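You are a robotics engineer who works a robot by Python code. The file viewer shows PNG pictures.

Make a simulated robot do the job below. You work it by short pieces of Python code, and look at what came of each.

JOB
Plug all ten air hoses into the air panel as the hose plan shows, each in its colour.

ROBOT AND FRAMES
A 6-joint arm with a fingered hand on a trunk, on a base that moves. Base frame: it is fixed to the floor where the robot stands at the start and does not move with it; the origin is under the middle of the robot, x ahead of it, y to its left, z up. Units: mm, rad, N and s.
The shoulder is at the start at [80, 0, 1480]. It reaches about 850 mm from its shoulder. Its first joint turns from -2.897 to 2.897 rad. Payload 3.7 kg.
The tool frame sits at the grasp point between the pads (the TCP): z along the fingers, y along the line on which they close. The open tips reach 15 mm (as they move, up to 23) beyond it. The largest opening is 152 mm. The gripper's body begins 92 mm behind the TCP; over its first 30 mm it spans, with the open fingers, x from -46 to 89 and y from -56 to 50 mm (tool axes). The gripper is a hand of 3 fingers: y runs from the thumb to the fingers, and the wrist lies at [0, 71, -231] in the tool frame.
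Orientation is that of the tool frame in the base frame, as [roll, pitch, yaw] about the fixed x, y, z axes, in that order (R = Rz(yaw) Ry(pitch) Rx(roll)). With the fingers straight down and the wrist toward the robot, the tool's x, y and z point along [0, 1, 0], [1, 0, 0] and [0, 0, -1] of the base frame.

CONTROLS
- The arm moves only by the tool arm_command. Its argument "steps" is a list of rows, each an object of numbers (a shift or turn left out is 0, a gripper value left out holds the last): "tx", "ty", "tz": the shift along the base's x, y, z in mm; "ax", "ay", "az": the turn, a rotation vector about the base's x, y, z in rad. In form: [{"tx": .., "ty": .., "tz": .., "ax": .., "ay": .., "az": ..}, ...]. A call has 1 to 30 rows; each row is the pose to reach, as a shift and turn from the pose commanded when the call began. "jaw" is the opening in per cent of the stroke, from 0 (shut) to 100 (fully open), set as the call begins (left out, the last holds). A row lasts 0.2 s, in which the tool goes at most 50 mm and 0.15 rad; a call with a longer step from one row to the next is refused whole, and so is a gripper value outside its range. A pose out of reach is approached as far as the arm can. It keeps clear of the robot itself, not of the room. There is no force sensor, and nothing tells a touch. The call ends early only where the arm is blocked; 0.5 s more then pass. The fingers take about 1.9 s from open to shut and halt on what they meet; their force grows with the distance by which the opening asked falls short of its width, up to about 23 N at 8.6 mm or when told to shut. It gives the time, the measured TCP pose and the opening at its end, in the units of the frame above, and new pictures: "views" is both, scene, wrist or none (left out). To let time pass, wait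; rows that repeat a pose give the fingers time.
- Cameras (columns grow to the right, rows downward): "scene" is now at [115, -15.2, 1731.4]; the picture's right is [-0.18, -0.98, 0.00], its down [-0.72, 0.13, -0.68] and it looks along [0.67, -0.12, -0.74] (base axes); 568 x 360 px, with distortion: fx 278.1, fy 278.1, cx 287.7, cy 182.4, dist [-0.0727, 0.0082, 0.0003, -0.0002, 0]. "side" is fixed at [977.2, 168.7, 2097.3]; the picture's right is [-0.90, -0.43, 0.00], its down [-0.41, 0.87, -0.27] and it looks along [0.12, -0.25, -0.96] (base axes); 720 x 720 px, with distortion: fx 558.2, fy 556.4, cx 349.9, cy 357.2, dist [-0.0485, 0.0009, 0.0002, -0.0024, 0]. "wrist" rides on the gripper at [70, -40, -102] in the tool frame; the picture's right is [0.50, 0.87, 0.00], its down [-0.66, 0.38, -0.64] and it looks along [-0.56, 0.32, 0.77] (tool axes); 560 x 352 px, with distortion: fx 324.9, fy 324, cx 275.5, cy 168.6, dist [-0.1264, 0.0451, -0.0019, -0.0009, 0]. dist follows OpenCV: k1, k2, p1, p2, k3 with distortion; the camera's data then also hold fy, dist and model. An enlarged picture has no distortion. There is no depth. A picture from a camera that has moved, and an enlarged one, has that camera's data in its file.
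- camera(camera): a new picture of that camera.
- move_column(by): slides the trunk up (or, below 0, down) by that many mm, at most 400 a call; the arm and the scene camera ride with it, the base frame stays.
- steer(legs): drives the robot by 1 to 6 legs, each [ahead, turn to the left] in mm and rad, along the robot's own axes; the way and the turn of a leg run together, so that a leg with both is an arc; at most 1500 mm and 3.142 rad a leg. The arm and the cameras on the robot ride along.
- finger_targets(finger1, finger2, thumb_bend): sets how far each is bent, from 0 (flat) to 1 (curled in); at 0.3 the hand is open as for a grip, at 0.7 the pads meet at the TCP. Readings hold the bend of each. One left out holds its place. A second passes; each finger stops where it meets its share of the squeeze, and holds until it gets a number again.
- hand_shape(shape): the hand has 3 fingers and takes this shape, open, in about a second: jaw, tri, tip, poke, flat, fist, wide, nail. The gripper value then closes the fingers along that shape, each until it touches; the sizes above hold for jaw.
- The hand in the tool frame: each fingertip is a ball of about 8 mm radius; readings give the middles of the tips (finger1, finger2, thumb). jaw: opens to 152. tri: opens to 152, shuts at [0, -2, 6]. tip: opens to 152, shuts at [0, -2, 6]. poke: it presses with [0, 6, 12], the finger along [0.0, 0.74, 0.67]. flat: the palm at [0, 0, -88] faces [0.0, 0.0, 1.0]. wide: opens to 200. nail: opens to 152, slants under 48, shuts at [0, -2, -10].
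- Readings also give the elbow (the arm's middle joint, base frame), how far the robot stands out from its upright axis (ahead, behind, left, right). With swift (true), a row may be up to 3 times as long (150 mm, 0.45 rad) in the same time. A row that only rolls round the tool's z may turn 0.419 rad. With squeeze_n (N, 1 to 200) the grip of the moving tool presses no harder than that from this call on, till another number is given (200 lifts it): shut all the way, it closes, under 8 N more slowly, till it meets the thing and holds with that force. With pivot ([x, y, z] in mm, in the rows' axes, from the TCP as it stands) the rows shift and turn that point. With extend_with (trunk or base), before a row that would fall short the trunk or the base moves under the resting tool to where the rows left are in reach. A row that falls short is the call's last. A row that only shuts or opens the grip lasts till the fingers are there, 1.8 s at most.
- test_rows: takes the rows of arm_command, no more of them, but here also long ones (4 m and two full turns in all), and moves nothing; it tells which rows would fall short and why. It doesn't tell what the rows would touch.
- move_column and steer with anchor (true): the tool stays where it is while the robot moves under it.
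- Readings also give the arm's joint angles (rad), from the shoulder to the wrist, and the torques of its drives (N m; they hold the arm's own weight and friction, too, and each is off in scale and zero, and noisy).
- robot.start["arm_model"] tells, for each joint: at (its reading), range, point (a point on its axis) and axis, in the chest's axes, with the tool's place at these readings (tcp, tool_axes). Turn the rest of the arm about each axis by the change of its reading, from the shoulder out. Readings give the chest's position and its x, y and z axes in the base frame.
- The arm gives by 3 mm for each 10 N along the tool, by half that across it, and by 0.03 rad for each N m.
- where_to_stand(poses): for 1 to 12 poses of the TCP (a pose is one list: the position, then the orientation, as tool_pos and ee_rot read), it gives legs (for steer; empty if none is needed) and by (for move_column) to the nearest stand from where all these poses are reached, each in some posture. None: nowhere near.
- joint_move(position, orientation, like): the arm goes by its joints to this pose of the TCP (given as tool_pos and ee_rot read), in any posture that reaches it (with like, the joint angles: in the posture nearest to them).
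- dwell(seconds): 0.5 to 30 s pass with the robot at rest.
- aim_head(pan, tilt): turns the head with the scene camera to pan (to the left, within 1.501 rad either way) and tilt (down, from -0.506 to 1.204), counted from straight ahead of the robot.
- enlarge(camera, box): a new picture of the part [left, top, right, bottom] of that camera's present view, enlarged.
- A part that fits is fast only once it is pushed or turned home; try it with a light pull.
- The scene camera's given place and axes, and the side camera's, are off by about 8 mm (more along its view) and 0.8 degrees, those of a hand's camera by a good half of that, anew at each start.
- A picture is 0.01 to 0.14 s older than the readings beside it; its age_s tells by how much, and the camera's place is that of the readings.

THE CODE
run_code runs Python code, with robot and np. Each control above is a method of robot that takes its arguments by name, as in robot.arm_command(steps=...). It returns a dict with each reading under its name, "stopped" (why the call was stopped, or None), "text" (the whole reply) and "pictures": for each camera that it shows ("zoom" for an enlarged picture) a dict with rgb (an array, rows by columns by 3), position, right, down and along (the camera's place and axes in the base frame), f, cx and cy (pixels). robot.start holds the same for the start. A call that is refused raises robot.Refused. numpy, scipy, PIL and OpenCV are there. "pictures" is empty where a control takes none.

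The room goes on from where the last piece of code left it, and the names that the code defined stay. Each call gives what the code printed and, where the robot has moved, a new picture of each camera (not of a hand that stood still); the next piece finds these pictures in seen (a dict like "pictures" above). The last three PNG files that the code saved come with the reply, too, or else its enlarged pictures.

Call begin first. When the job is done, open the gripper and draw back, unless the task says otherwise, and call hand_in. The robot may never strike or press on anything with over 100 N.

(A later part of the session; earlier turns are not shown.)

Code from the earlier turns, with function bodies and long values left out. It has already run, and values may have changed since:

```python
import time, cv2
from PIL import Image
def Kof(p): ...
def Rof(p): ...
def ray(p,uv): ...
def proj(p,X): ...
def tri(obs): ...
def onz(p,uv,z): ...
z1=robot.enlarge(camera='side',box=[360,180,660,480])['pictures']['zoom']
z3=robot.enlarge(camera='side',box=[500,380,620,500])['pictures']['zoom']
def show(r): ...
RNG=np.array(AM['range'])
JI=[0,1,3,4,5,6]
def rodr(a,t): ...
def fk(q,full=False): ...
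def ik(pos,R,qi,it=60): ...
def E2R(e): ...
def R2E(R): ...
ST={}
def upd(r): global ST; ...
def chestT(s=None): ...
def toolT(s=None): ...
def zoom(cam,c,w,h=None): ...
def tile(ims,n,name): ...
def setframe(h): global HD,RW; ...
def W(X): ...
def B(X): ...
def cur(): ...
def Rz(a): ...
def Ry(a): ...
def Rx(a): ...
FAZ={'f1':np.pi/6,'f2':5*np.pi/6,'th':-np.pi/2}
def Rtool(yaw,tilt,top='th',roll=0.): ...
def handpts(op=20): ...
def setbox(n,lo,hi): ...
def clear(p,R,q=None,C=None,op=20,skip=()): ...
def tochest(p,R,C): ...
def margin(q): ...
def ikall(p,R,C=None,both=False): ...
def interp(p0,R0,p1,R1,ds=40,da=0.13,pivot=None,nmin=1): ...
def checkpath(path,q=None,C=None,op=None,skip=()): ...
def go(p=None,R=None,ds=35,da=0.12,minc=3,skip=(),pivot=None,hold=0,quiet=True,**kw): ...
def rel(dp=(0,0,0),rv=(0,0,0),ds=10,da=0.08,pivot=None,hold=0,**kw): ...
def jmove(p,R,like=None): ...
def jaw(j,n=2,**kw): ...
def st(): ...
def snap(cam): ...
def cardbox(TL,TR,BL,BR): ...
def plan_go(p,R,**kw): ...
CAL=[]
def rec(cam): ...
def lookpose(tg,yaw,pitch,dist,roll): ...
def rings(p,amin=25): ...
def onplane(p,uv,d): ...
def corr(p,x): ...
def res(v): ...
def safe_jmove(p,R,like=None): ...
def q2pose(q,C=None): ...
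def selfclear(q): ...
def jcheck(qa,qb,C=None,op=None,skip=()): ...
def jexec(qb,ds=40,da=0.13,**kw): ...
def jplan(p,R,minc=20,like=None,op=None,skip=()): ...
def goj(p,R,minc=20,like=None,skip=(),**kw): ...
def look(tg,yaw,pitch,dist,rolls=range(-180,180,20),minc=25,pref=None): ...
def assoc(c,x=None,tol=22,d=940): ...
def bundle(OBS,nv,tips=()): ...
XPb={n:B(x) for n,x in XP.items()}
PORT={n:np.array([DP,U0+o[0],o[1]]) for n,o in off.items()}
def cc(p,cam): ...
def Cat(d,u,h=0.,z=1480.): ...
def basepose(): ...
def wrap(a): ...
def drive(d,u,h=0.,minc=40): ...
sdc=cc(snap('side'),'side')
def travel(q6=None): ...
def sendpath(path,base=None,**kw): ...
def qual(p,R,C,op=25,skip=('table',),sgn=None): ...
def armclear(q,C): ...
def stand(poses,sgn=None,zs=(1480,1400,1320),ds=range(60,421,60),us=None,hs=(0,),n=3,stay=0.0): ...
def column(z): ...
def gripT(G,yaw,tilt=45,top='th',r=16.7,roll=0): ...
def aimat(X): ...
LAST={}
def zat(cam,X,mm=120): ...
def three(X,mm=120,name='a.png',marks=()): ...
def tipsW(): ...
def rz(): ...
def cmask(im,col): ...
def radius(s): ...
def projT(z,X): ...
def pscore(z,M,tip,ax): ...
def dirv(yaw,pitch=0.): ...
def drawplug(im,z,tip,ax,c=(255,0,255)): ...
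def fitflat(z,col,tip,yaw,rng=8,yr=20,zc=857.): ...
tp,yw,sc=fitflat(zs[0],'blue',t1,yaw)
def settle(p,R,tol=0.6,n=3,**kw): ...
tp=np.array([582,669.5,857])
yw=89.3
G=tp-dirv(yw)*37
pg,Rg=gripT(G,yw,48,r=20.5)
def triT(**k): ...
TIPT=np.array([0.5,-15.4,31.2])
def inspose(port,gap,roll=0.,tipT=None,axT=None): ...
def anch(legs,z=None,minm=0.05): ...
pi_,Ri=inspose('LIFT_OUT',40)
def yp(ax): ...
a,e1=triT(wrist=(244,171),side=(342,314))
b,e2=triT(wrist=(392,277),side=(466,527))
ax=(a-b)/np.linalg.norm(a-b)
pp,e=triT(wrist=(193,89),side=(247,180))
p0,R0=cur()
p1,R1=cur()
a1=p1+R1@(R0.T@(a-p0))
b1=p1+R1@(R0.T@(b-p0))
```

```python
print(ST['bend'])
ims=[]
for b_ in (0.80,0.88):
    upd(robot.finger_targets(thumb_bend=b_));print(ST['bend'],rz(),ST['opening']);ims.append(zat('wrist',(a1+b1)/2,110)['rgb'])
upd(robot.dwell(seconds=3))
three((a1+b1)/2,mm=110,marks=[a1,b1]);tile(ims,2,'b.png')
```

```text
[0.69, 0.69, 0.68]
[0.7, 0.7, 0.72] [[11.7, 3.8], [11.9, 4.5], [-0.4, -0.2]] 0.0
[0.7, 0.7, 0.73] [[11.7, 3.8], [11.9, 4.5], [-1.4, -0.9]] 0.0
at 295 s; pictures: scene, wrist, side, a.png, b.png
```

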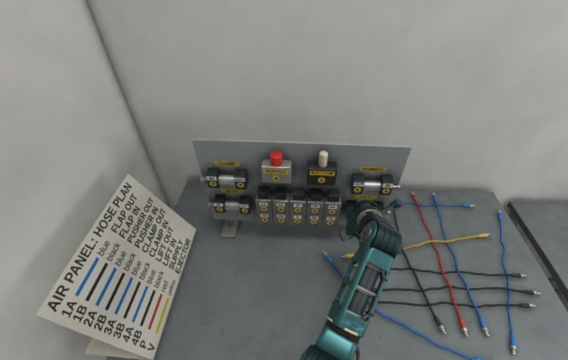

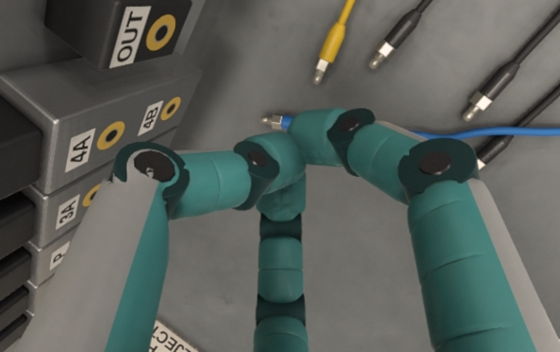

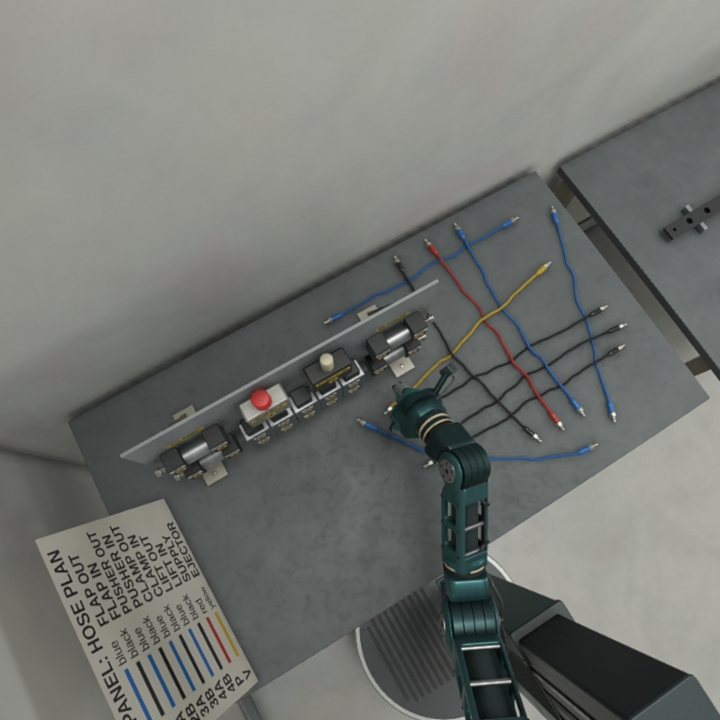

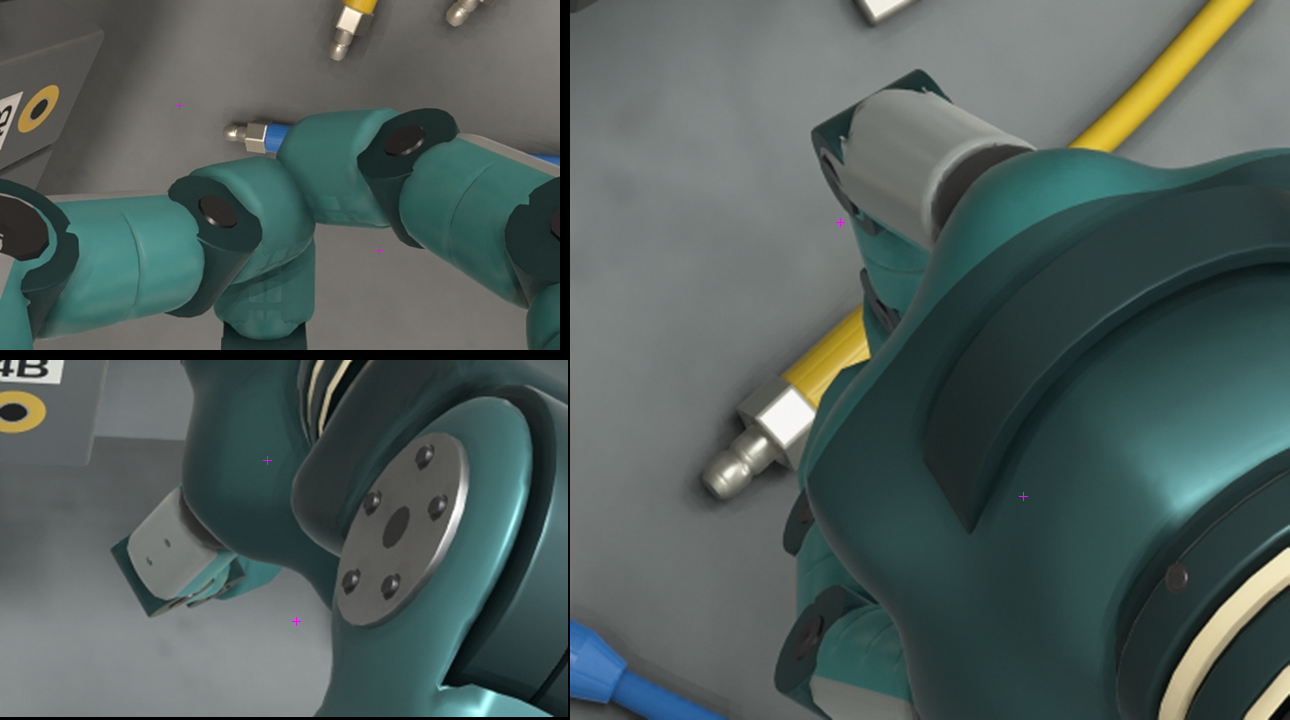

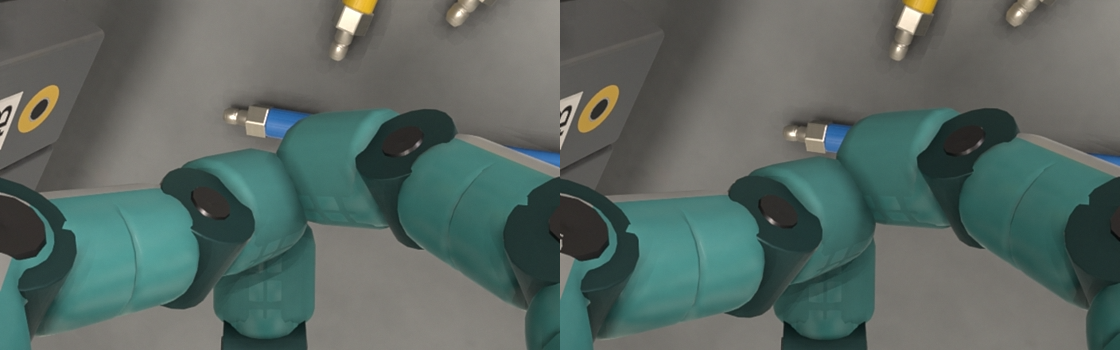

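```python
def radius(s):return np.interp(s,[0,3,13.6,13.7,22.7,22.8,42,50.5,80],[2,4,4,7.6,7.6,6.5,6.5,3.9,3.4])
_S=[]
for s_ in np.arange(24,50,1.5):
    r_=radius(s_)
    for o_,w_ in [(0,.4),(r_-0.8,1),(-r_+0.8,1),(r_-2.2,.7),(-r_+2.2,.7),(r_+0.9,-1),(-r_-0.9,-1),(r_+2.4,-.7),(-r_-2.4,-.7)]:_S.append((s_,o_,w_))
for o_ in (-4.5,-3,-1.5,0,1.5,3,4.5):_S+=[(23.6,o_,1.5),(21.8,o_,-1.5),(20,o_,-.7),(25,o_,.7)]
for s_ in (3,7,11,15,18):_S+=[(s_,0,-.5),(s_,2,-.5),(s_,-2,-.5)]
_S=np.array(_S)
def sidefind(col,tipuv,tailuv,zc=857.):
    a=W(onz(sdc,tipuv,zc));b=W(onz(sdc,tailuv,zc));yaw=yp(a-b)[0]
    z=zat('side',a-dirv(yaw)*28,130);return fitflat(z,col,a,yaw,rng=12,yr=30,zc=zc)
upd(robot.hand_shape(shape='jaw'));jaw(20,n=4)
go([800,420,1060],Rtool(10,40))
tp,yw,sc=sidefind('blue',(358,421),(378,432));print(tp,yw,sc)
Image.fromarray(drawplug(LAST['side']['rgb'].copy(),LAST['side'],tp,dirv(yw))).resize((360,360)).save('a.png')
G=tp-dirv(yw)*38;G[2]=860;pg,Rg=gripT(G,yw,50,r=20)
print(qual(pg,Rg,chestT()));print([o[1:3] for o in stand([(pg,Rg),inspose('LIFT_OUT',-14)],sgn=1,hs=(90,),ds=(300,),us=np.arange(400,800,40),zs=(1380,1320,1280))])
```

```text
!! None ["out of reach, approached as far as the arm can: row 2 (row 2: the arm would meet the robot's body; short by 16.0 mm and 0.052 rad)"]
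Traceback (most recent call last):
  File "code55", line 14, in <module>
    go([800,420,1060],Rtool(10,40))
    ~~^^^^^^^^^^^^^^^^^^^^^^^^^^^^^
RuntimeError: stopped
at 300 s; pictures: scene, wrist, side
```

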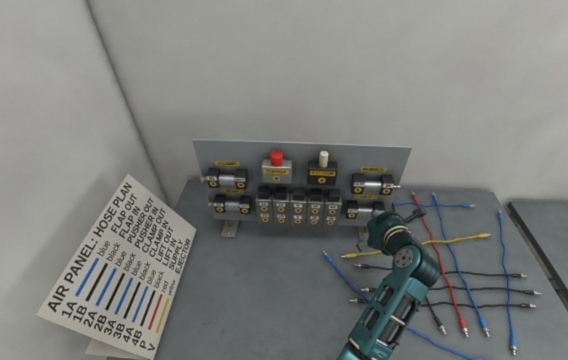

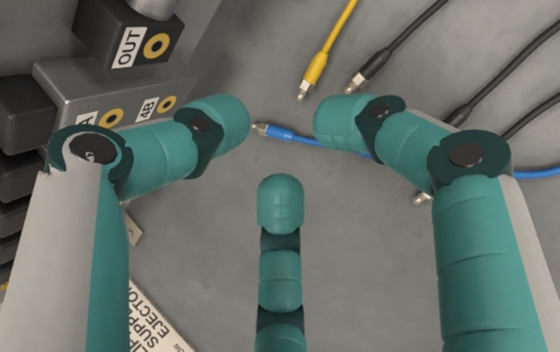

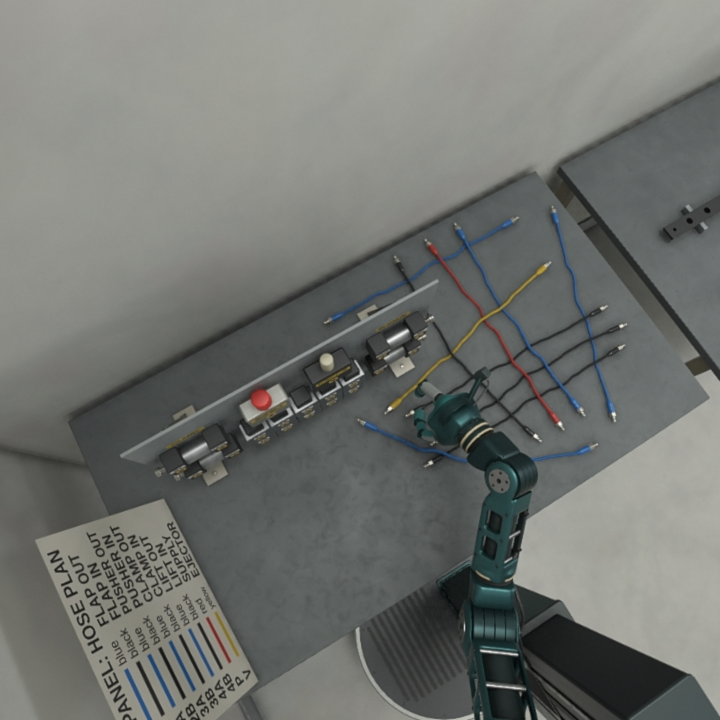

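```python
lib=r'''
def coldist(q):
    _,P,_=fk(q,True);X=np.array([P[2]*(1-t)+P[4]*t for t in np.linspace(0,1,8)]+[P[1]*(1-t)+P[2]*t for t in (0.5,0.75)])
    D=np.abs(X[:,:2]-[-190,0])-[105,100];return float((np.linalg.norm(np.maximum(D,0),axis=1)+np.minimum(D.max(1),0)).min())
'''
exec(lib)
st();print(coldist(np.array(ST['joint angles'])),coldist(np.array([0.045,-0.387,0,1.937,1.44,-1.293,0.675])),coldist(np.array([2.077,0.393,0,1.536,0,0,0])))
tp,yw,sc=sidefind('blue',(358,421),(378,432));print(tp,yw,sc)
Image.fromarray(drawplug(LAST['side']['rgb'].copy(),LAST['side'],tp,dirv(yw))).resize((360,360)).save('a.png')
G=tp-dirv(yw)*38;G[2]=860;pg,Rg=gripT(G,yw,50,r=20)
print(qual(pg,Rg,chestT()));print([o[1:3] for o in stand([(pg,Rg),inspose('LIFT_OUT',-14)],sgn=1,hs=(90,),ds=(300,),us=np.arange(400,800,40),zs=(1380,1320,1280))])
```

```text
t 300.2 p [ 831.48   454.596 1039.8  ] z [ 0.529  0.056 -0.847] q [ 2.211  0.494  0.     1.604  0.798 -1.098  2.443] op 31.0 tips [[20.1, 11.1, 5.9], [-19.7, 11.5, 6.5], [0.2, -23.2, 5.5]] base [ 300.029  617.166 1379.9  ] 1.572
74.06324190340924 68.73952110567026 96.01706225366748
[903.317 572.636 857.   ] 32.5249649425189 0.99
(-1, None)
[(np.float64(0.34), (300, 617, 90, 1280)), (0.32, (300, 600, 90, 1280)), (0.3, (300, 560, 90, 1320))]
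at 300 s; pictures: a.png
```

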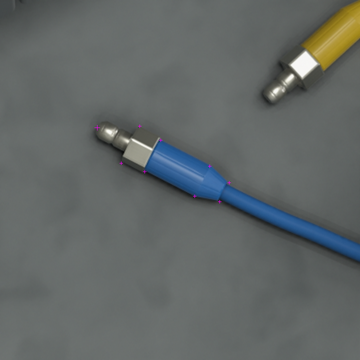

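```python
lib=r'''
RNG[1,0]=-0.9
def coldist(q):
    c,s=np.cos(q[0]),-np.sin(q[0]);re=343.1*np.sin(q[1]+0.1024);rw=re+264*np.sin(q[1]+q[3]-0.133)
    r=np.r_[np.linspace(re,rw,8),re*0.6];X=np.c_[80+r*c,r*s]
    D=np.abs(X-[-190,0])-[105,100];return float((np.linalg.norm(np.maximum(D,0),axis=1)+np.minimum(D.max(1),0)).min())
def margin(q): return float(min(np.minimum(q-RNG[:,0],RNG[:,1]-q)[JI].min(),(coldist(q)-72)/100))
def down_to(pg,Rg,press=1.5):
    go(pg+[0,0,7],Rg,ds=8,skip=('table',));settle(pg+[0,0,7],Rg)
    rel(pg-cur()[0]-[0,0,press],ds=4,hold=1)
'''
open('lib9.py','w').write(lib);exec(lib)
rel([0,50,0],ds=25)
anch([[-55,0]]);column(1310)
goj(pg+[0,0,60],Rg);go(pg+[0,0,20],Rg,ds=15)
zw=zat('wrist',G,120);t2,y2,sc=fitflat(zw,'blue',tp,yw,rng=5,yr=10);print(t2-tp,y2-yw,sc)
t2=(t2+tp)/2;G=t2-dirv(yw)*38;G[2]=859.5;pg,Rg=gripT(G,yw,50,r=20)
jaw(16);print(ST['joint torques'])
down_to(pg,Rg);print(tipsW()[:,2],rz(),ST['joint torques'])
for b_ in (0.655,0.67,0.69):
    upd(robot.finger_targets(finger1=b_,finger2=b_));print(b_,tipsW()[:,2],rz(),ST['joint torques'])
three(G,mm=110);
```

```text
base [ 300.  563. 1379.] 90.1 moved [ 0.7  0.9 -1.3]
[-0.447  1.264  0.   ] 0.8374108555709583 0.7
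[0.22, 12.19, 0.2, 6.19, 0.98, -0.08, -0.04]
[859.258 859.139 882.007] [[19.2, 6.1], [21.1, 6.2], [19.6, 5.9]] [0.23, 11.73, 0.34, 4.82, 0.63, -0.15, -0.08]
0.655 [859.044 860.088 881.772] [[19.2, 6.1], [21.0, 4.8], [19.6, 5.9]] [0.46, 11.46, 0.26, 5.24, 0.48, -0.22, -0.13]
0.67 [859.399 862.532 881.372] [[17.4, 5.8], [11.7, 4.7], [19.6, 5.9]] [0.0, 12.36, -0.04, 5.87, 0.58, 0.03, -0.02]
0.69 [860.248 862.197 883.306] [[15.3, 8.7], [11.0, 7.8], [19.6, 5.9]] [-0.2, 10.67, 0.22, 4.5, 0.43, -0.05, -0.14]
at 316 s; pictures: scene, wrist, side, a.png
```

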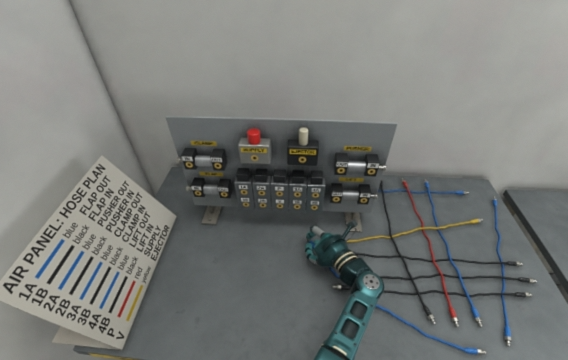

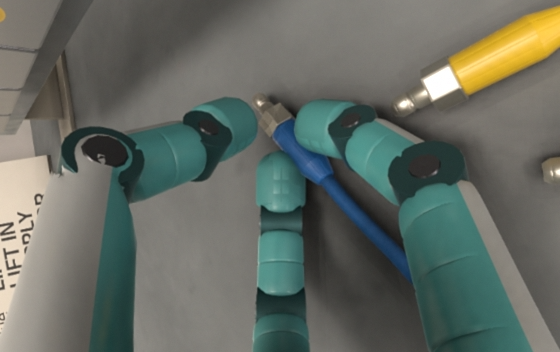

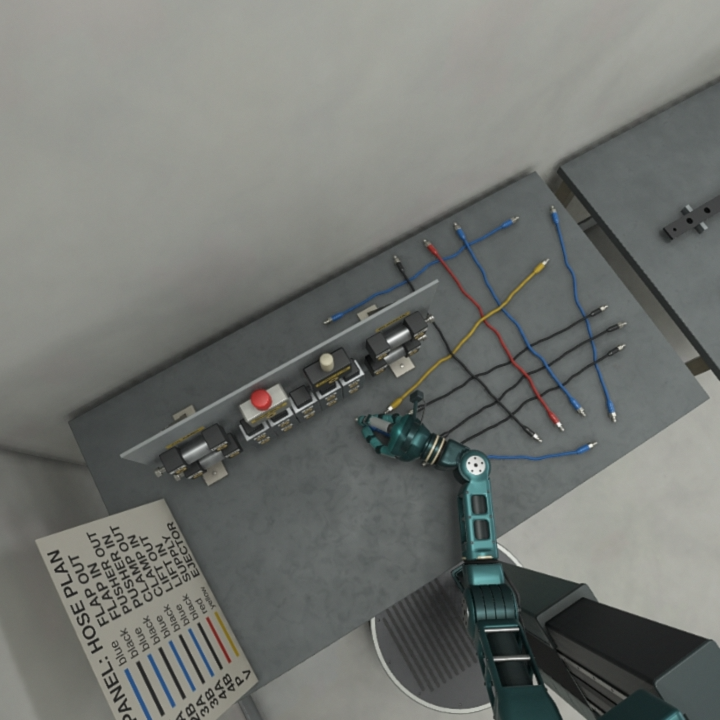

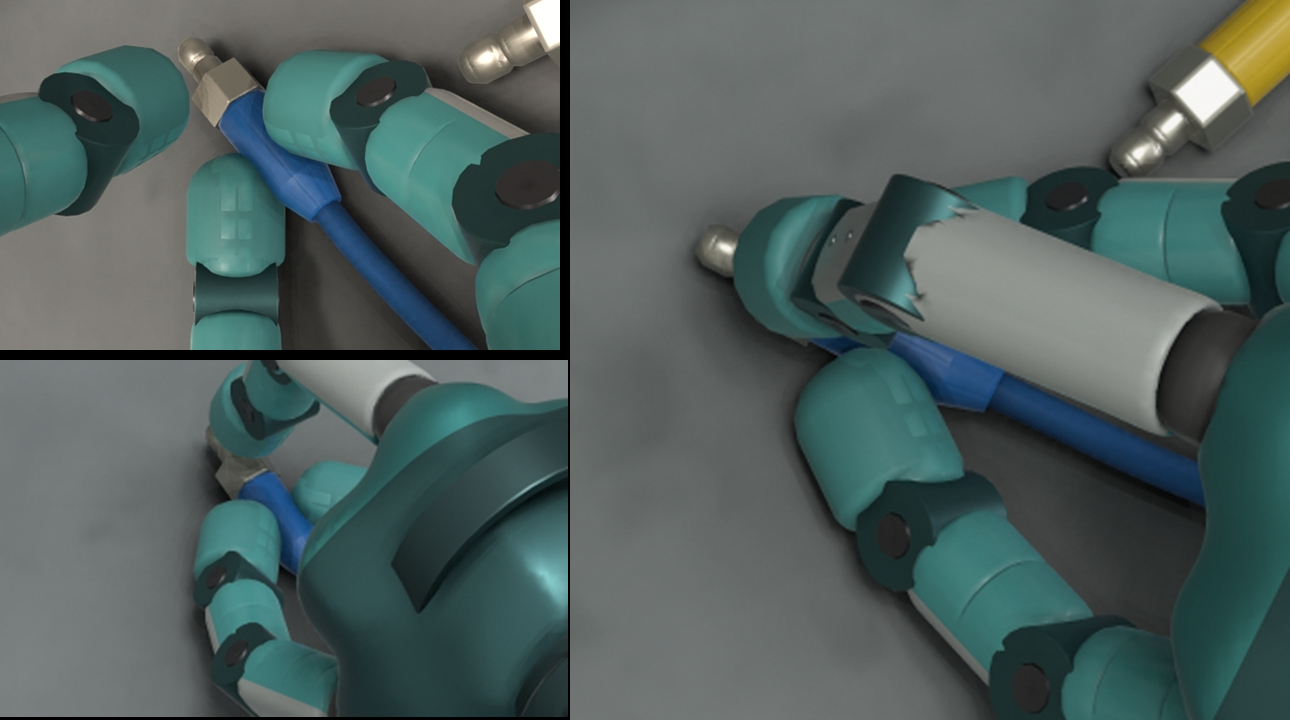

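```python
for b_ in (0.665,0.68,0.69):
    upd(robot.finger_targets(thumb_bend=b_));print(b_,tipsW()[:,2],rz(),ST['joint torques'])
rel([0,0,10],ds=3);print(rz())
rel([-20,-10,110],ds=10,hold=2);st();print(rz())
three(tipsW()[:2].mean(0),mm=110);
```

```text
0.665 [860.084 858.756 878.481] [[12.5, 7.1], [15.4, 7.2], [16.4, 5.8]] [-0.08, 11.37, 0.24, 5.42, 0.46, -0.33, 0.16]
0.68 [859.615 858.227 875.357] [[13.3, 8.2], [15.2, 9.4], [12.2, 6.3]] [-0.23, 11.19, 0.26, 5.63, 0.3, 0.0, -0.18]
0.69 [858.829 859.205 874.077] [[12.2, 9.3], [14.9, 8.3], [11.0, 6.2]] [0.35, 11.18, 0.36, 4.43, 0.34, -0.06, -0.06]
[[11.4, 6.9], [11.7, 6.4], [11.0, 6.2]]
t 322.7 p [853.286 547.309 988.3  ] z [ 0.643  0.419 -0.641] q [ 2.11   0.421  0.     1.543  1.386 -1.147  2.009] op 0.0 tips [[5.2, 3.9, 6.0], [-9.2, 4.8, 5.8], [-0.2, -11.0, 6.2]] base [ 299.08   563.523 1312.2  ] 1.57
[[6.5, 6.0], [10.4, 5.8], [11.0, 6.2]]
at 323 s; pictures: scene, wrist, side, a.png
```

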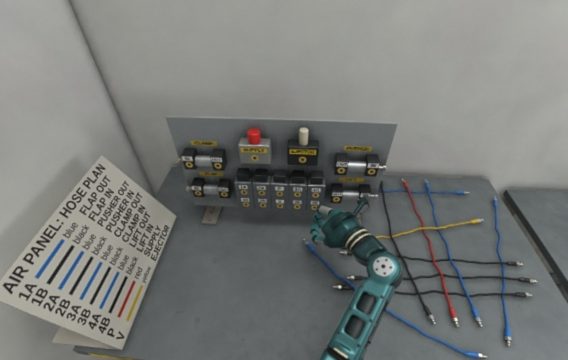

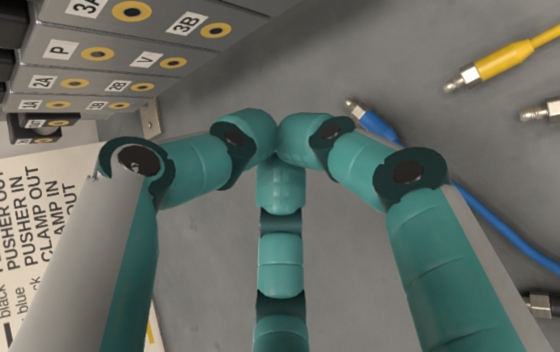

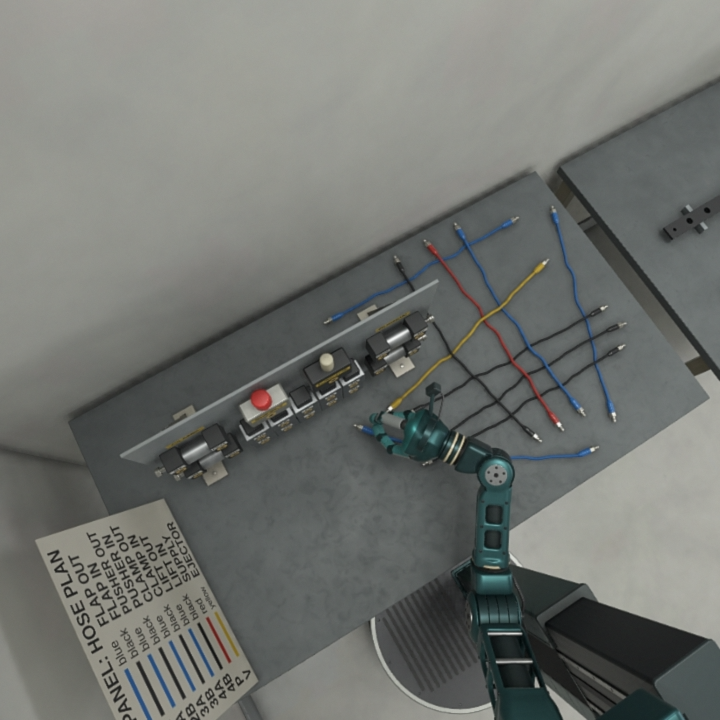

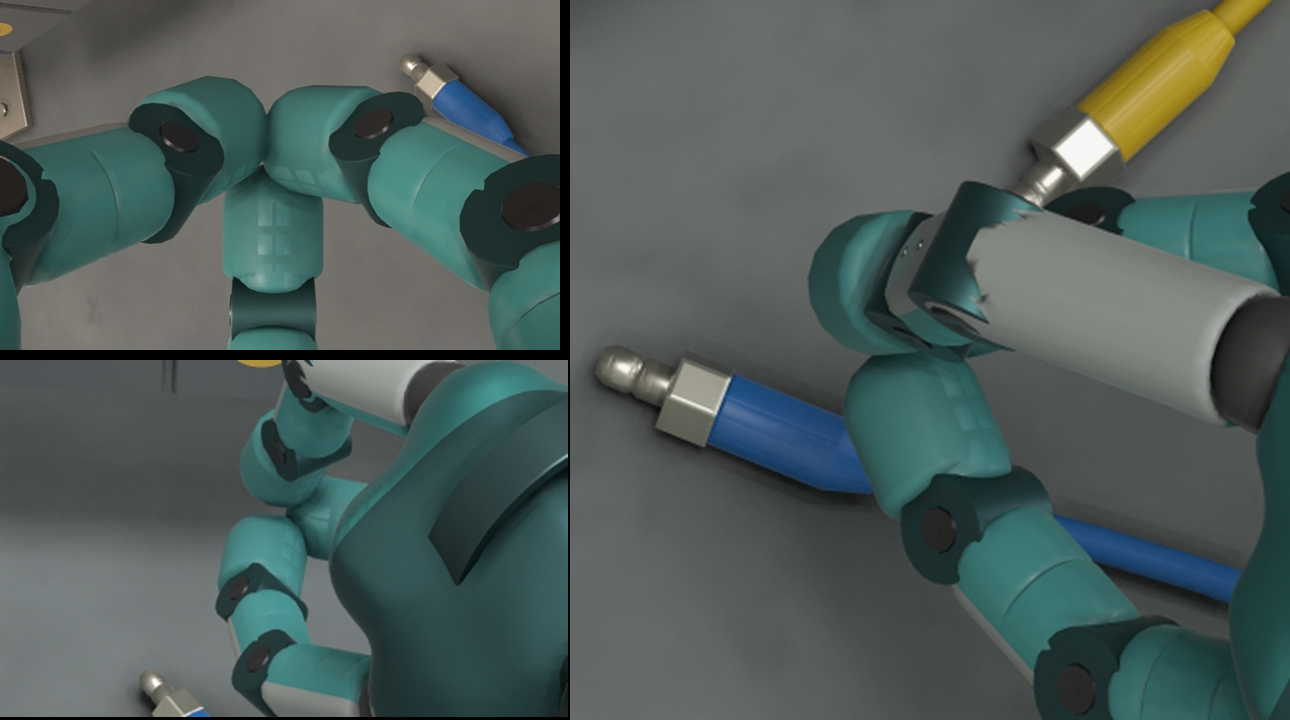

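```python
def hover(tp,yw,col,tilt=50,s=38,top='th'):
    G=tp-dirv(yw)*s;G[2]=859.5;pg,Rg=gripT(G,yw,tilt,top,r=20)
    if abs(ST['opening']-31)>3 or ST['shape']!='jaw':jaw(20,n=3)
    goj(pg+[0,0,50],Rg);go(pg+[0,0,20],Rg,ds=15)
    zw=zat('wrist',G,120);t2,y2,sc=fitflat(zw,col,tp,yw,rng=6,yr=10);print('wrist fit',t2-tp,round(y2-yw,1),sc)
    if sc>0.45:
        if np.linalg.norm(t2-tp)<3:t2=(t2*2+tp)/3
        tp,yw=t2,y2
    G=tp-dirv(yw)*s;G[2]=859.5
    return (G,)+gripT(G,yw,tilt,top,r=20)
jaw(20,n=3);rel([-60,-40,0],ds=30)
tp,yw,sc=sidefind('blue',(353,425),(374,433));print(tp,yw,sc)
G,pg,Rg=hover(tp,yw,'blue',52)
jaw(16)
down_to(pg,Rg,1.5);print(tipsW()[:,2],rz(),ST['joint torques'])
rel([0,0,-3],ds=1,hold=2,jaw=0,squeeze_n=12);print(tipsW()[:,2],rz(),ST['joint torques'],ST['opening'])
three(G,mm=110,name='b.png')
rel([0,0,10],ds=3);print(rz())
rel([-10,-5,30],ds=10,hold=2);st();print(rz())
three(tipsW()[:2].mean(0),mm=110);
```

```text
!! None ["out of reach, approached as far as the arm can: row 2 (row 2: the arm would meet the robot's body; short by 3.0 mm and 0.0 rad)"]
Traceback (most recent call last):
  File "code59", line 12, in <module>
    jaw(20,n=3);rel([-60,-40,0],ds=30)
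                ~~~^^^^^^^^^^^^^^^^^^^
RuntimeError: stopped
at 325 s; pictures: scene, wrist, side
```

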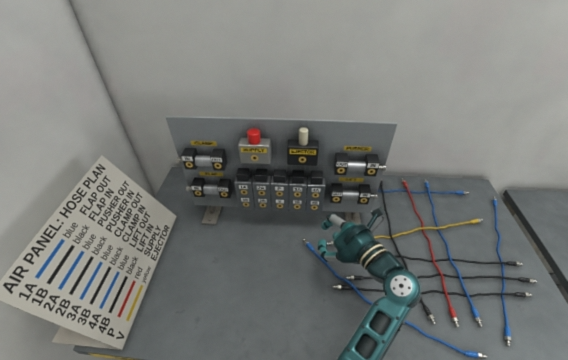

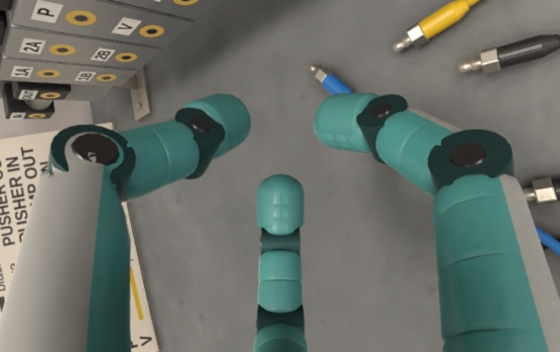

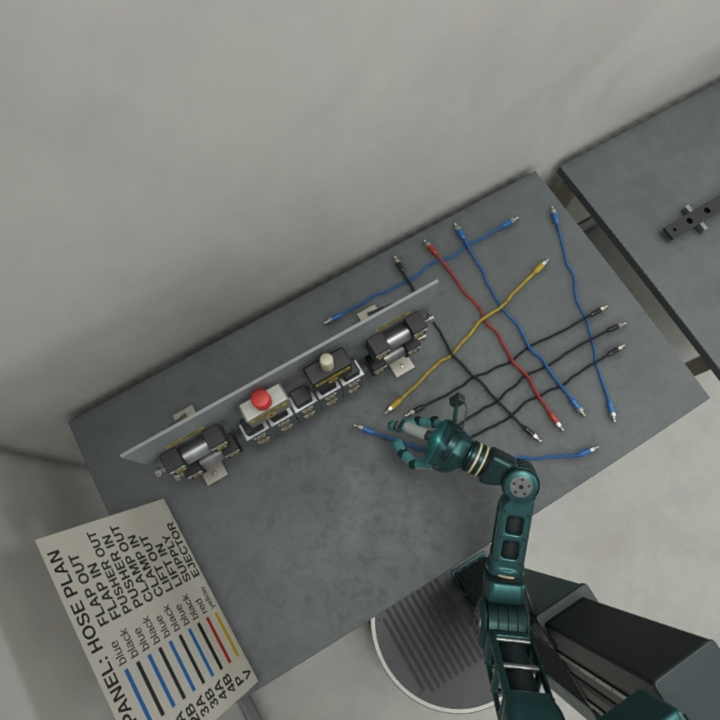

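```python
go([830,560,1020],ds=30)
anch([[0,-np.pi/4]]);anch([[100,0],[0,-np.pi/4],[-110,0]]);aimat([880,540,900])
tp,yw,sc=sidefind('blue',(353,425),(374,433));print(tp,yw,sc)
G,pg,Rg=hover(tp,yw,'blue',52)
jaw(16)
down_to(pg,Rg,1.5);print(tipsW()[:,2],rz(),ST['joint torques'])
rel([0,0,-3],ds=1,hold=2,jaw=0,squeeze_n=12);print(tipsW()[:,2],rz(),ST['joint torques'],ST['opening'])
three(G,mm=110,name='b.png')
rel([0,0,10],ds=3);print(rz())
rel([-10,-5,30],ds=10,hold=2);st();print(rz())
three(tipsW()[:2].mean(0),mm=110);
```

```text
base [ 299.  564. 1312.] 44.5 moved [ 1.  -4.6 -0.1]
base [ 263.  633. 1312.] -0.6 moved [ 2.8  0.8 -0.8]
[896.341 585.326 857.   ] 37.550478789398895 0.76
wrist fit [-1.739 -0.643  0.   ] 1.4 0.73
[859.424 859.688 882.933] [[19.6, 6.2], [19.2, 5.7], [20.0, 6.0]] [0.3, 9.75, 0.17, 5.03, 0.41, -0.2, -0.08]
[860.947 859.883 870.213] [[11.9, 4.7], [14.4, 4.8], [4.9, 3.5]] [0.46, 8.5, 0.11, 3.52, -0.34, 0.1, -0.16] 9.1
[[11.5, 4.6], [12.5, 3.6], [0.9, 2.4]]
t 357.2 p [855.415 557.051 905.6  ] z [ 0.612  0.498 -0.615] q [ 0.562  0.305  0.     1.382  1.569 -1.253  1.684] op 7.4 tips [[8.7, 5.5, 4.2], [-10.9, 6.1, 3.6], [0.1, -0.9, 2.4]] base [ 263.054  634.01  1311.4  ] -0.008
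[[10.3, 4.2], [12.5, 3.6], [0.9, 2.4]]
at 357 s; pictures: scene, wrist, side, b.png, a.png
```

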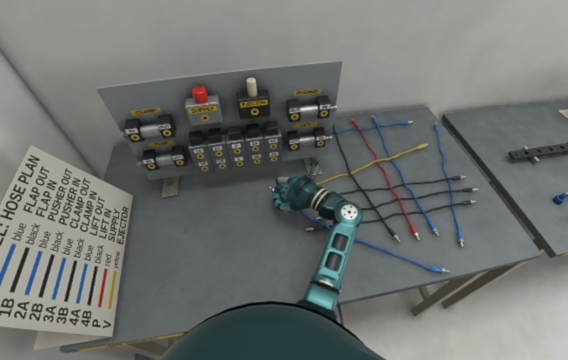

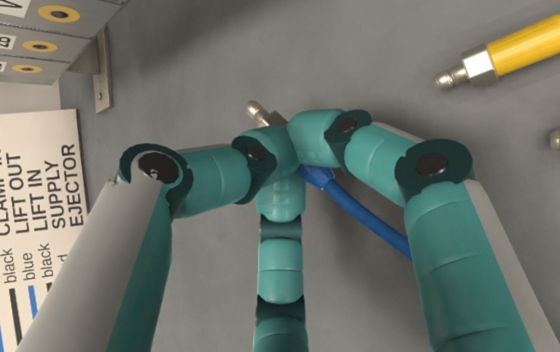

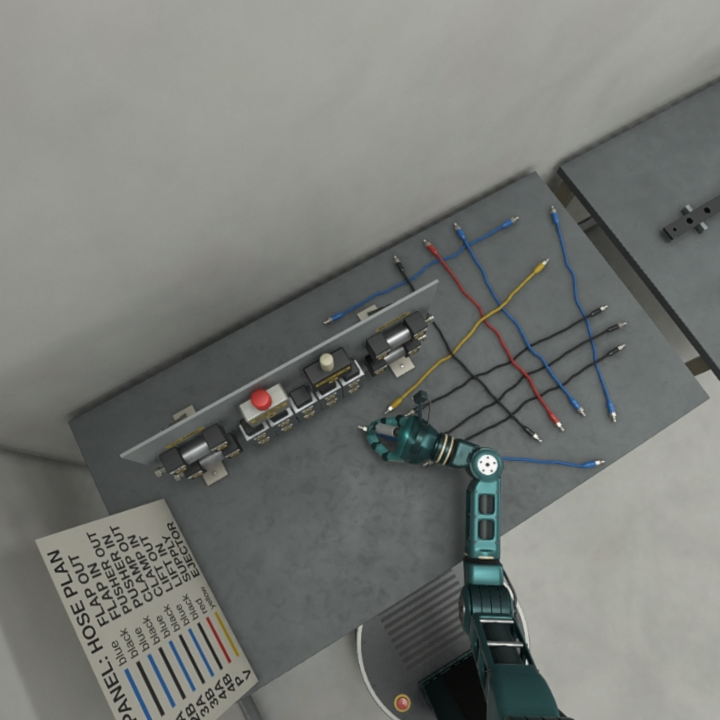

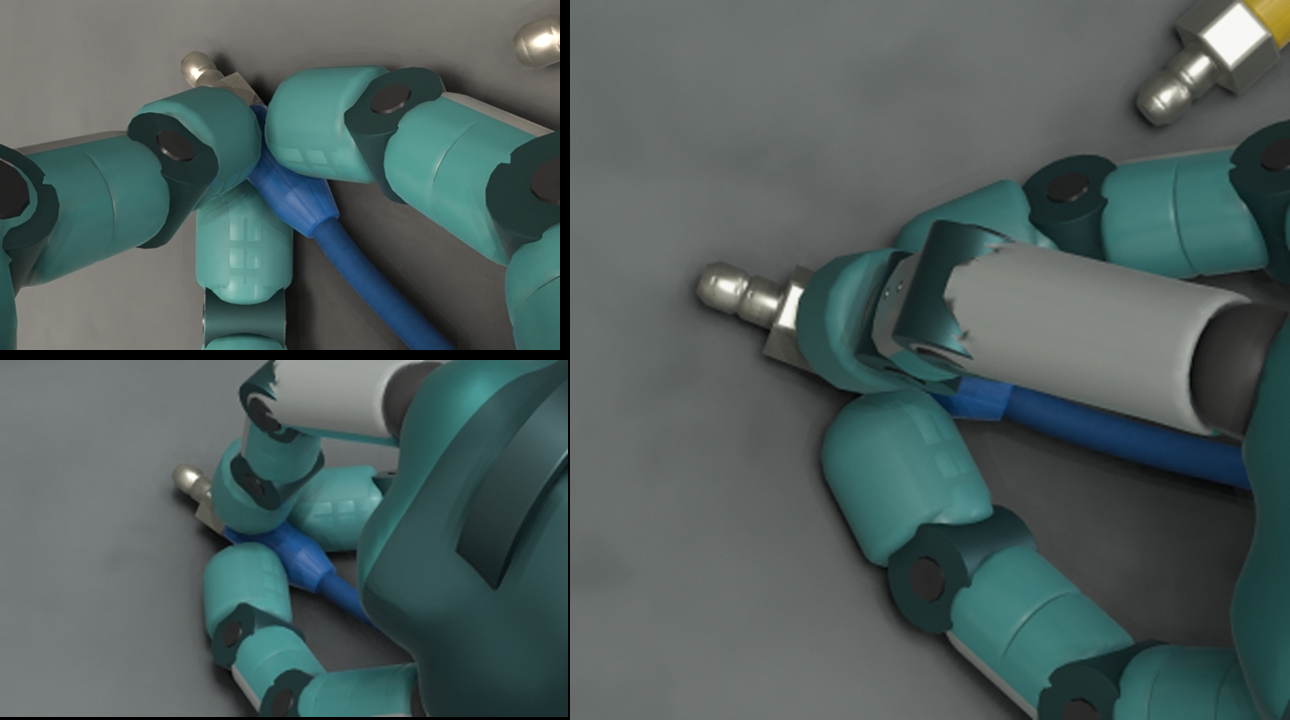

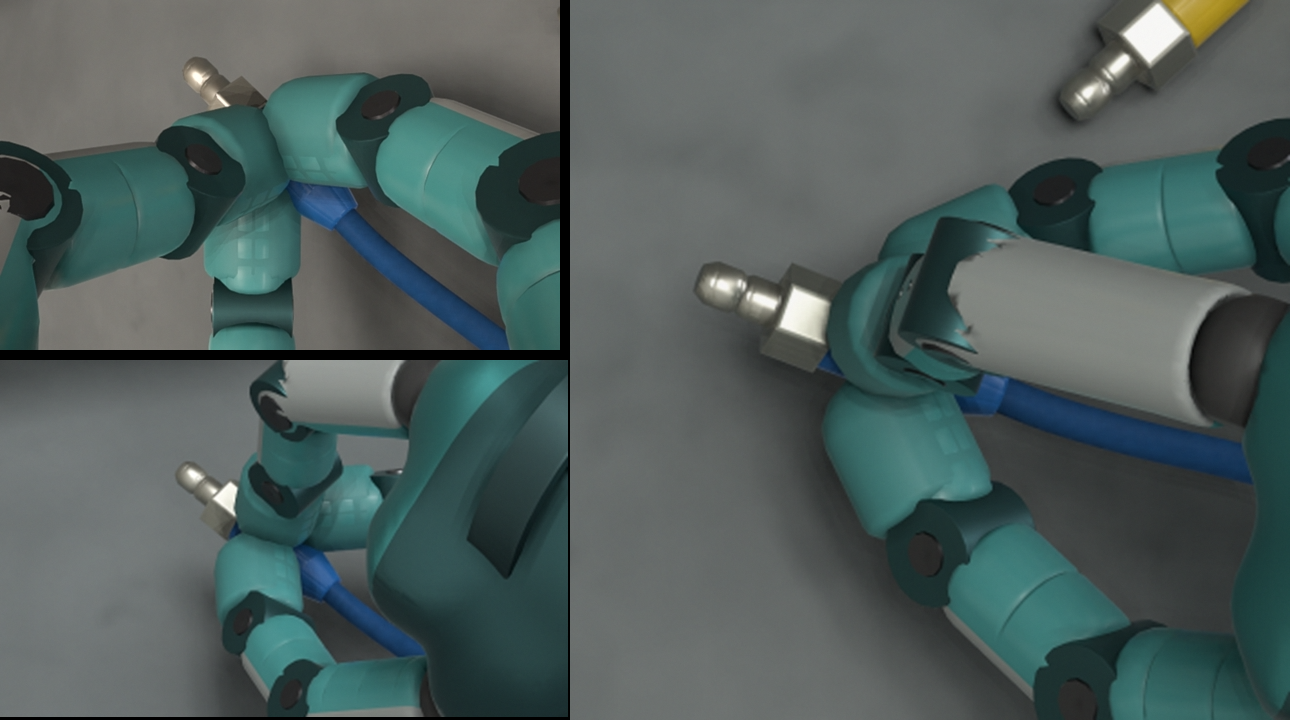

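```python
pi_,Ri=inspose('LIFT_OUT',30)
go([850,530,990],Rtool(15,42),ds=25,da=0.1);go(pi_,Ri,ds=15,da=0.1);st();print(rz())
aimat(PORT['LIFT_OUT'])
three(PORT['LIFT_OUT']-[40,0,0],mm=130,marks=[PORT['LIFT_OUT'],pi_+Ri@TIPT]);
```

```text
t 360.3 p [ 881.323  493.379 1006.9  ] z [ 0.652  0.004 -0.759] q [ 0.384  0.309  0.     1.953  0.496 -0.929  2.765] op 0.2 tips [[5.6, 4.0, 5.8], [-7.0, 4.3, 6.3], [0.1, -4.0, 5.9]] base [ 261.753  633.256 1311.9  ] -0.008
[[6.8, 5.8], [8.2, 6.3], [4.0, 5.9]]
at 361 s; pictures: scene, wrist, side, a.png
```

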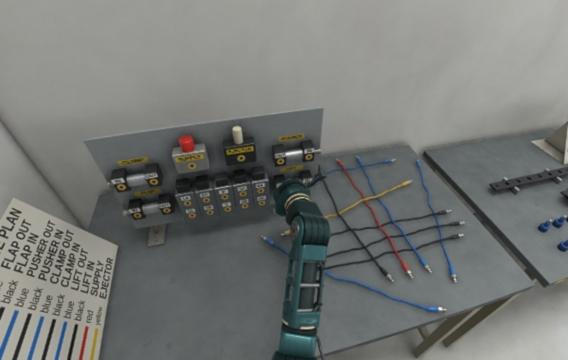

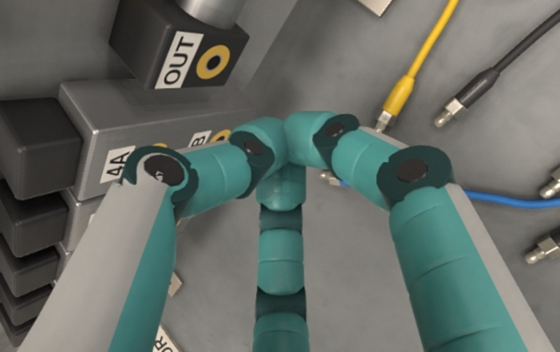

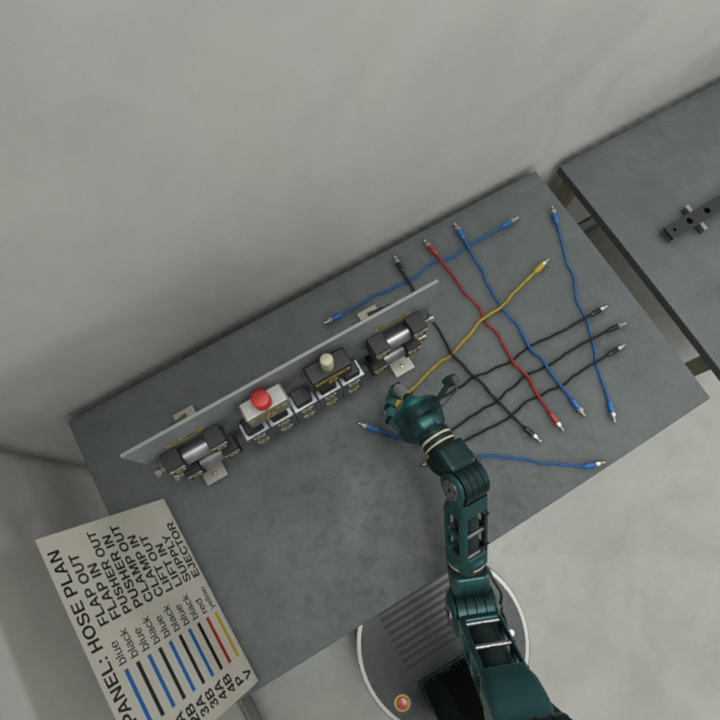

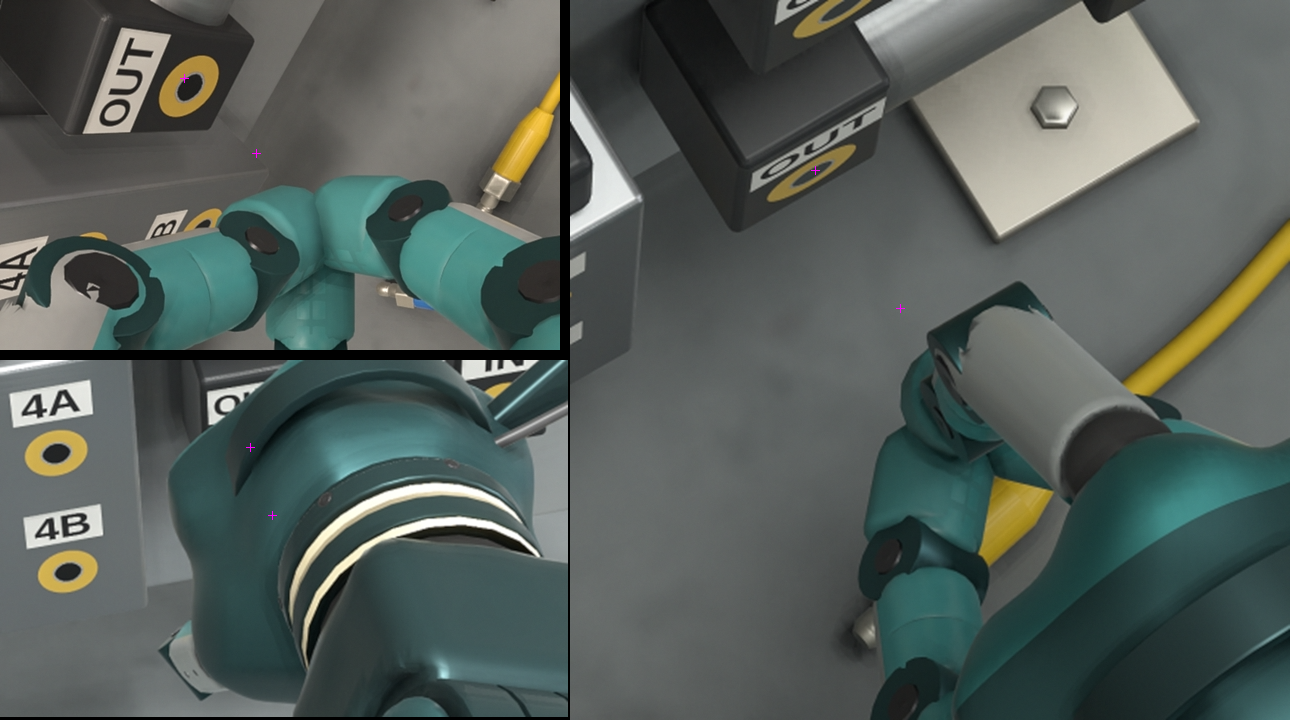

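```python
jaw(20,squeeze_n=200)
go([800,500,1080],ds=30)
travel(1.5);column(1400)
drive(150,430,0);aimat([650,300,850])
tp,yw,sc=sidefind('black',(539,440),(520,422));print(tp,yw,sc)
Image.fromarray(drawplug(LAST['side']['rgb'].copy(),LAST['side'],tp,dirv(yw))).resize((360,360)).save('a.png')
def flatT(G,yaw,top,side,nail=True):
    """z down, plug across the hand; finger `top` alone on the left (side=1) or right (side=-1)"""
    R=Rtool(yaw+90*side,0,top);az=FAZ[top];m=np.array([4*np.cos(az),4*np.sin(az),-10 if nail else 6]);return np.array(G,float)-R@m,R
G=tp-dirv(yw)*32;G[2]=859.5
for top in FAZ:
    for side in (1,-1):
        print(top,side,qual(*flatT(G,yw,top,side),chestT()),qual(*flatT([460,420,840],180,top,side),chestT()))
```

```text
base [ 148.  426. 1397.] -0.1
[657.362 245.655 857.   ] -159.48677857510256 0.53
f1 1 (np.float64(0.32332156485317354), array([ 0.486,  0.548,  0.   ,  0.989,  0.691, -1.415,  1.704])) (0.06093452967271304, array([ 0.21 , -0.364,  0.   ,  2.048,  0.487, -1.173,  2.334]))
f1 -1 (-1, None) (-1, None)
f2 1 (-1, None) (-1, None)
f2 -1 (0.1309875487598453, array([ 0.388,  0.381,  0.   ,  1.273,  0.173, -0.975,  2.871])) (0.03246112282513252, array([-0.152, -0.37 ,  0.   ,  2.052, -0.457, -1.144, -2.392]))
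th 1 (np.float64(0.41898484663993985), array([ 0.222,  0.456,  0.   ,  1.148, -0.605, -1.238, -2.058])) (0.13163859503128905, array([-0.292, -0.165,  0.   ,  1.891, -0.702, -1.875, -1.448]))
th -1 (-1, None) (0.10473225224345972, array([ 0.33 , -0.155,  0.   ,  1.882,  0.698, -1.902,  1.415]))
at 378 s; pictures: scene, wrist, side, a.png
```

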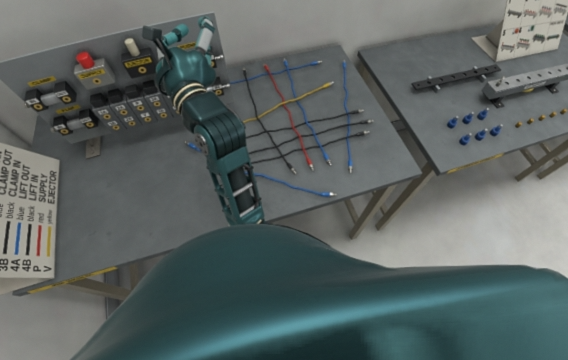

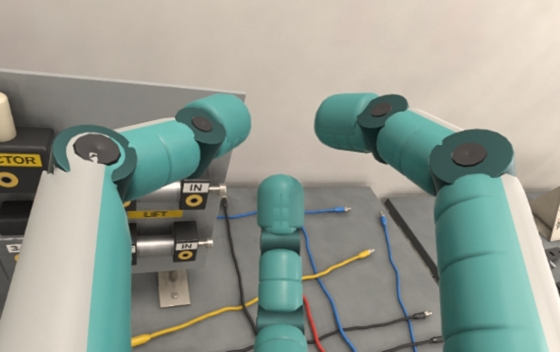

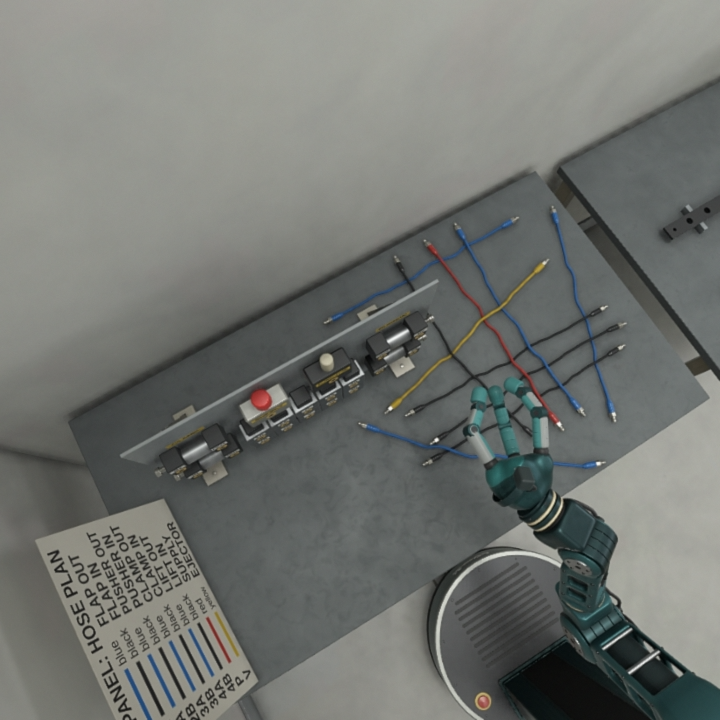

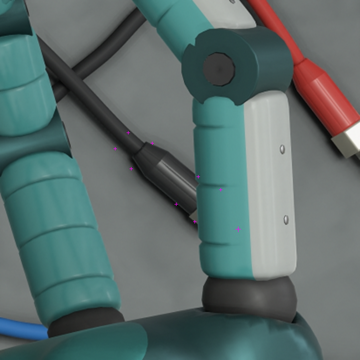

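```python
tp,yw,sc=fitflat(cc(z1,'side'),'black',W(XPb['kN']),-160);print(tp,yw,sc)
G=tp-dirv(yw)*32;G[2]=859.5
pa=flatT(G,yw,'th',1);pb=flatT([470,400,840],180,'th',1)
for o in stand([pa,pb],ds=range(0,161,40),us=np.arange(200,560,50),zs=(1400,1340,1280)):print(o[1:])
```

```text
[659.174 243.453 857.   ] -158.35869393067665 0.52
(np.float64(0.36), (160, 500, 0, 1400), [array([ 0.394,  0.502,  0.   ,  1.058, -0.544, -1.097, -2.206]), array([ 0.11 , -0.198,  0.   ,  1.909, -0.694, -1.609, -1.745])])
(0.34, (160, 550, 0, 1340), [array([ 0.491,  0.571,  0.   ,  1.164, -0.461, -1.204, -2.391]), array([ 0.317, -0.144,  0.   ,  2.09 , -0.661, -1.666, -2.048])])
(np.float64(0.27), (120, 450, 0, 1400), [array([ 0.265,  0.595,  0.   ,  0.892, -0.613, -1.106, -2.039]), array([-0.091, -0.082,  0.   ,  1.799, -0.707, -1.741, -1.596])])
at 378 s; pictures: none, as the robot has not moved
```

```python
im=z3['rgb'][230:400,100:290];M=cmask(z3['rgb'],'black')[0][230:400,100:290]
im2=CAL[9]['rgb'][80:165,235:330];im2=cv2.resize(im2,None,fx=2,fy=2);M2=cv2.resize(cmask(CAL[9]['rgb'],'black')[0][80:165,235:330],None,fx=2,fy=2)
tile([cv2.resize(x,None,fx=1.5,fy=1.5) for x in (im,np.dstack([M*255]*3).astype(np.uint8),im2,np.dstack([M2*255]*3).astype(np.uint8))],4,'a.png')
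print(z3['rgb'][300,180],z3['rgb'][310,170],z3['rgb'][290,185],z3['rgb'][380,120],z3['rgb'][230,90])
```

```text
[128 130 127] [43 45 44] [58 57 56] [126 132 130] [64 65 64]
at 378 s; pictures: a.png
```

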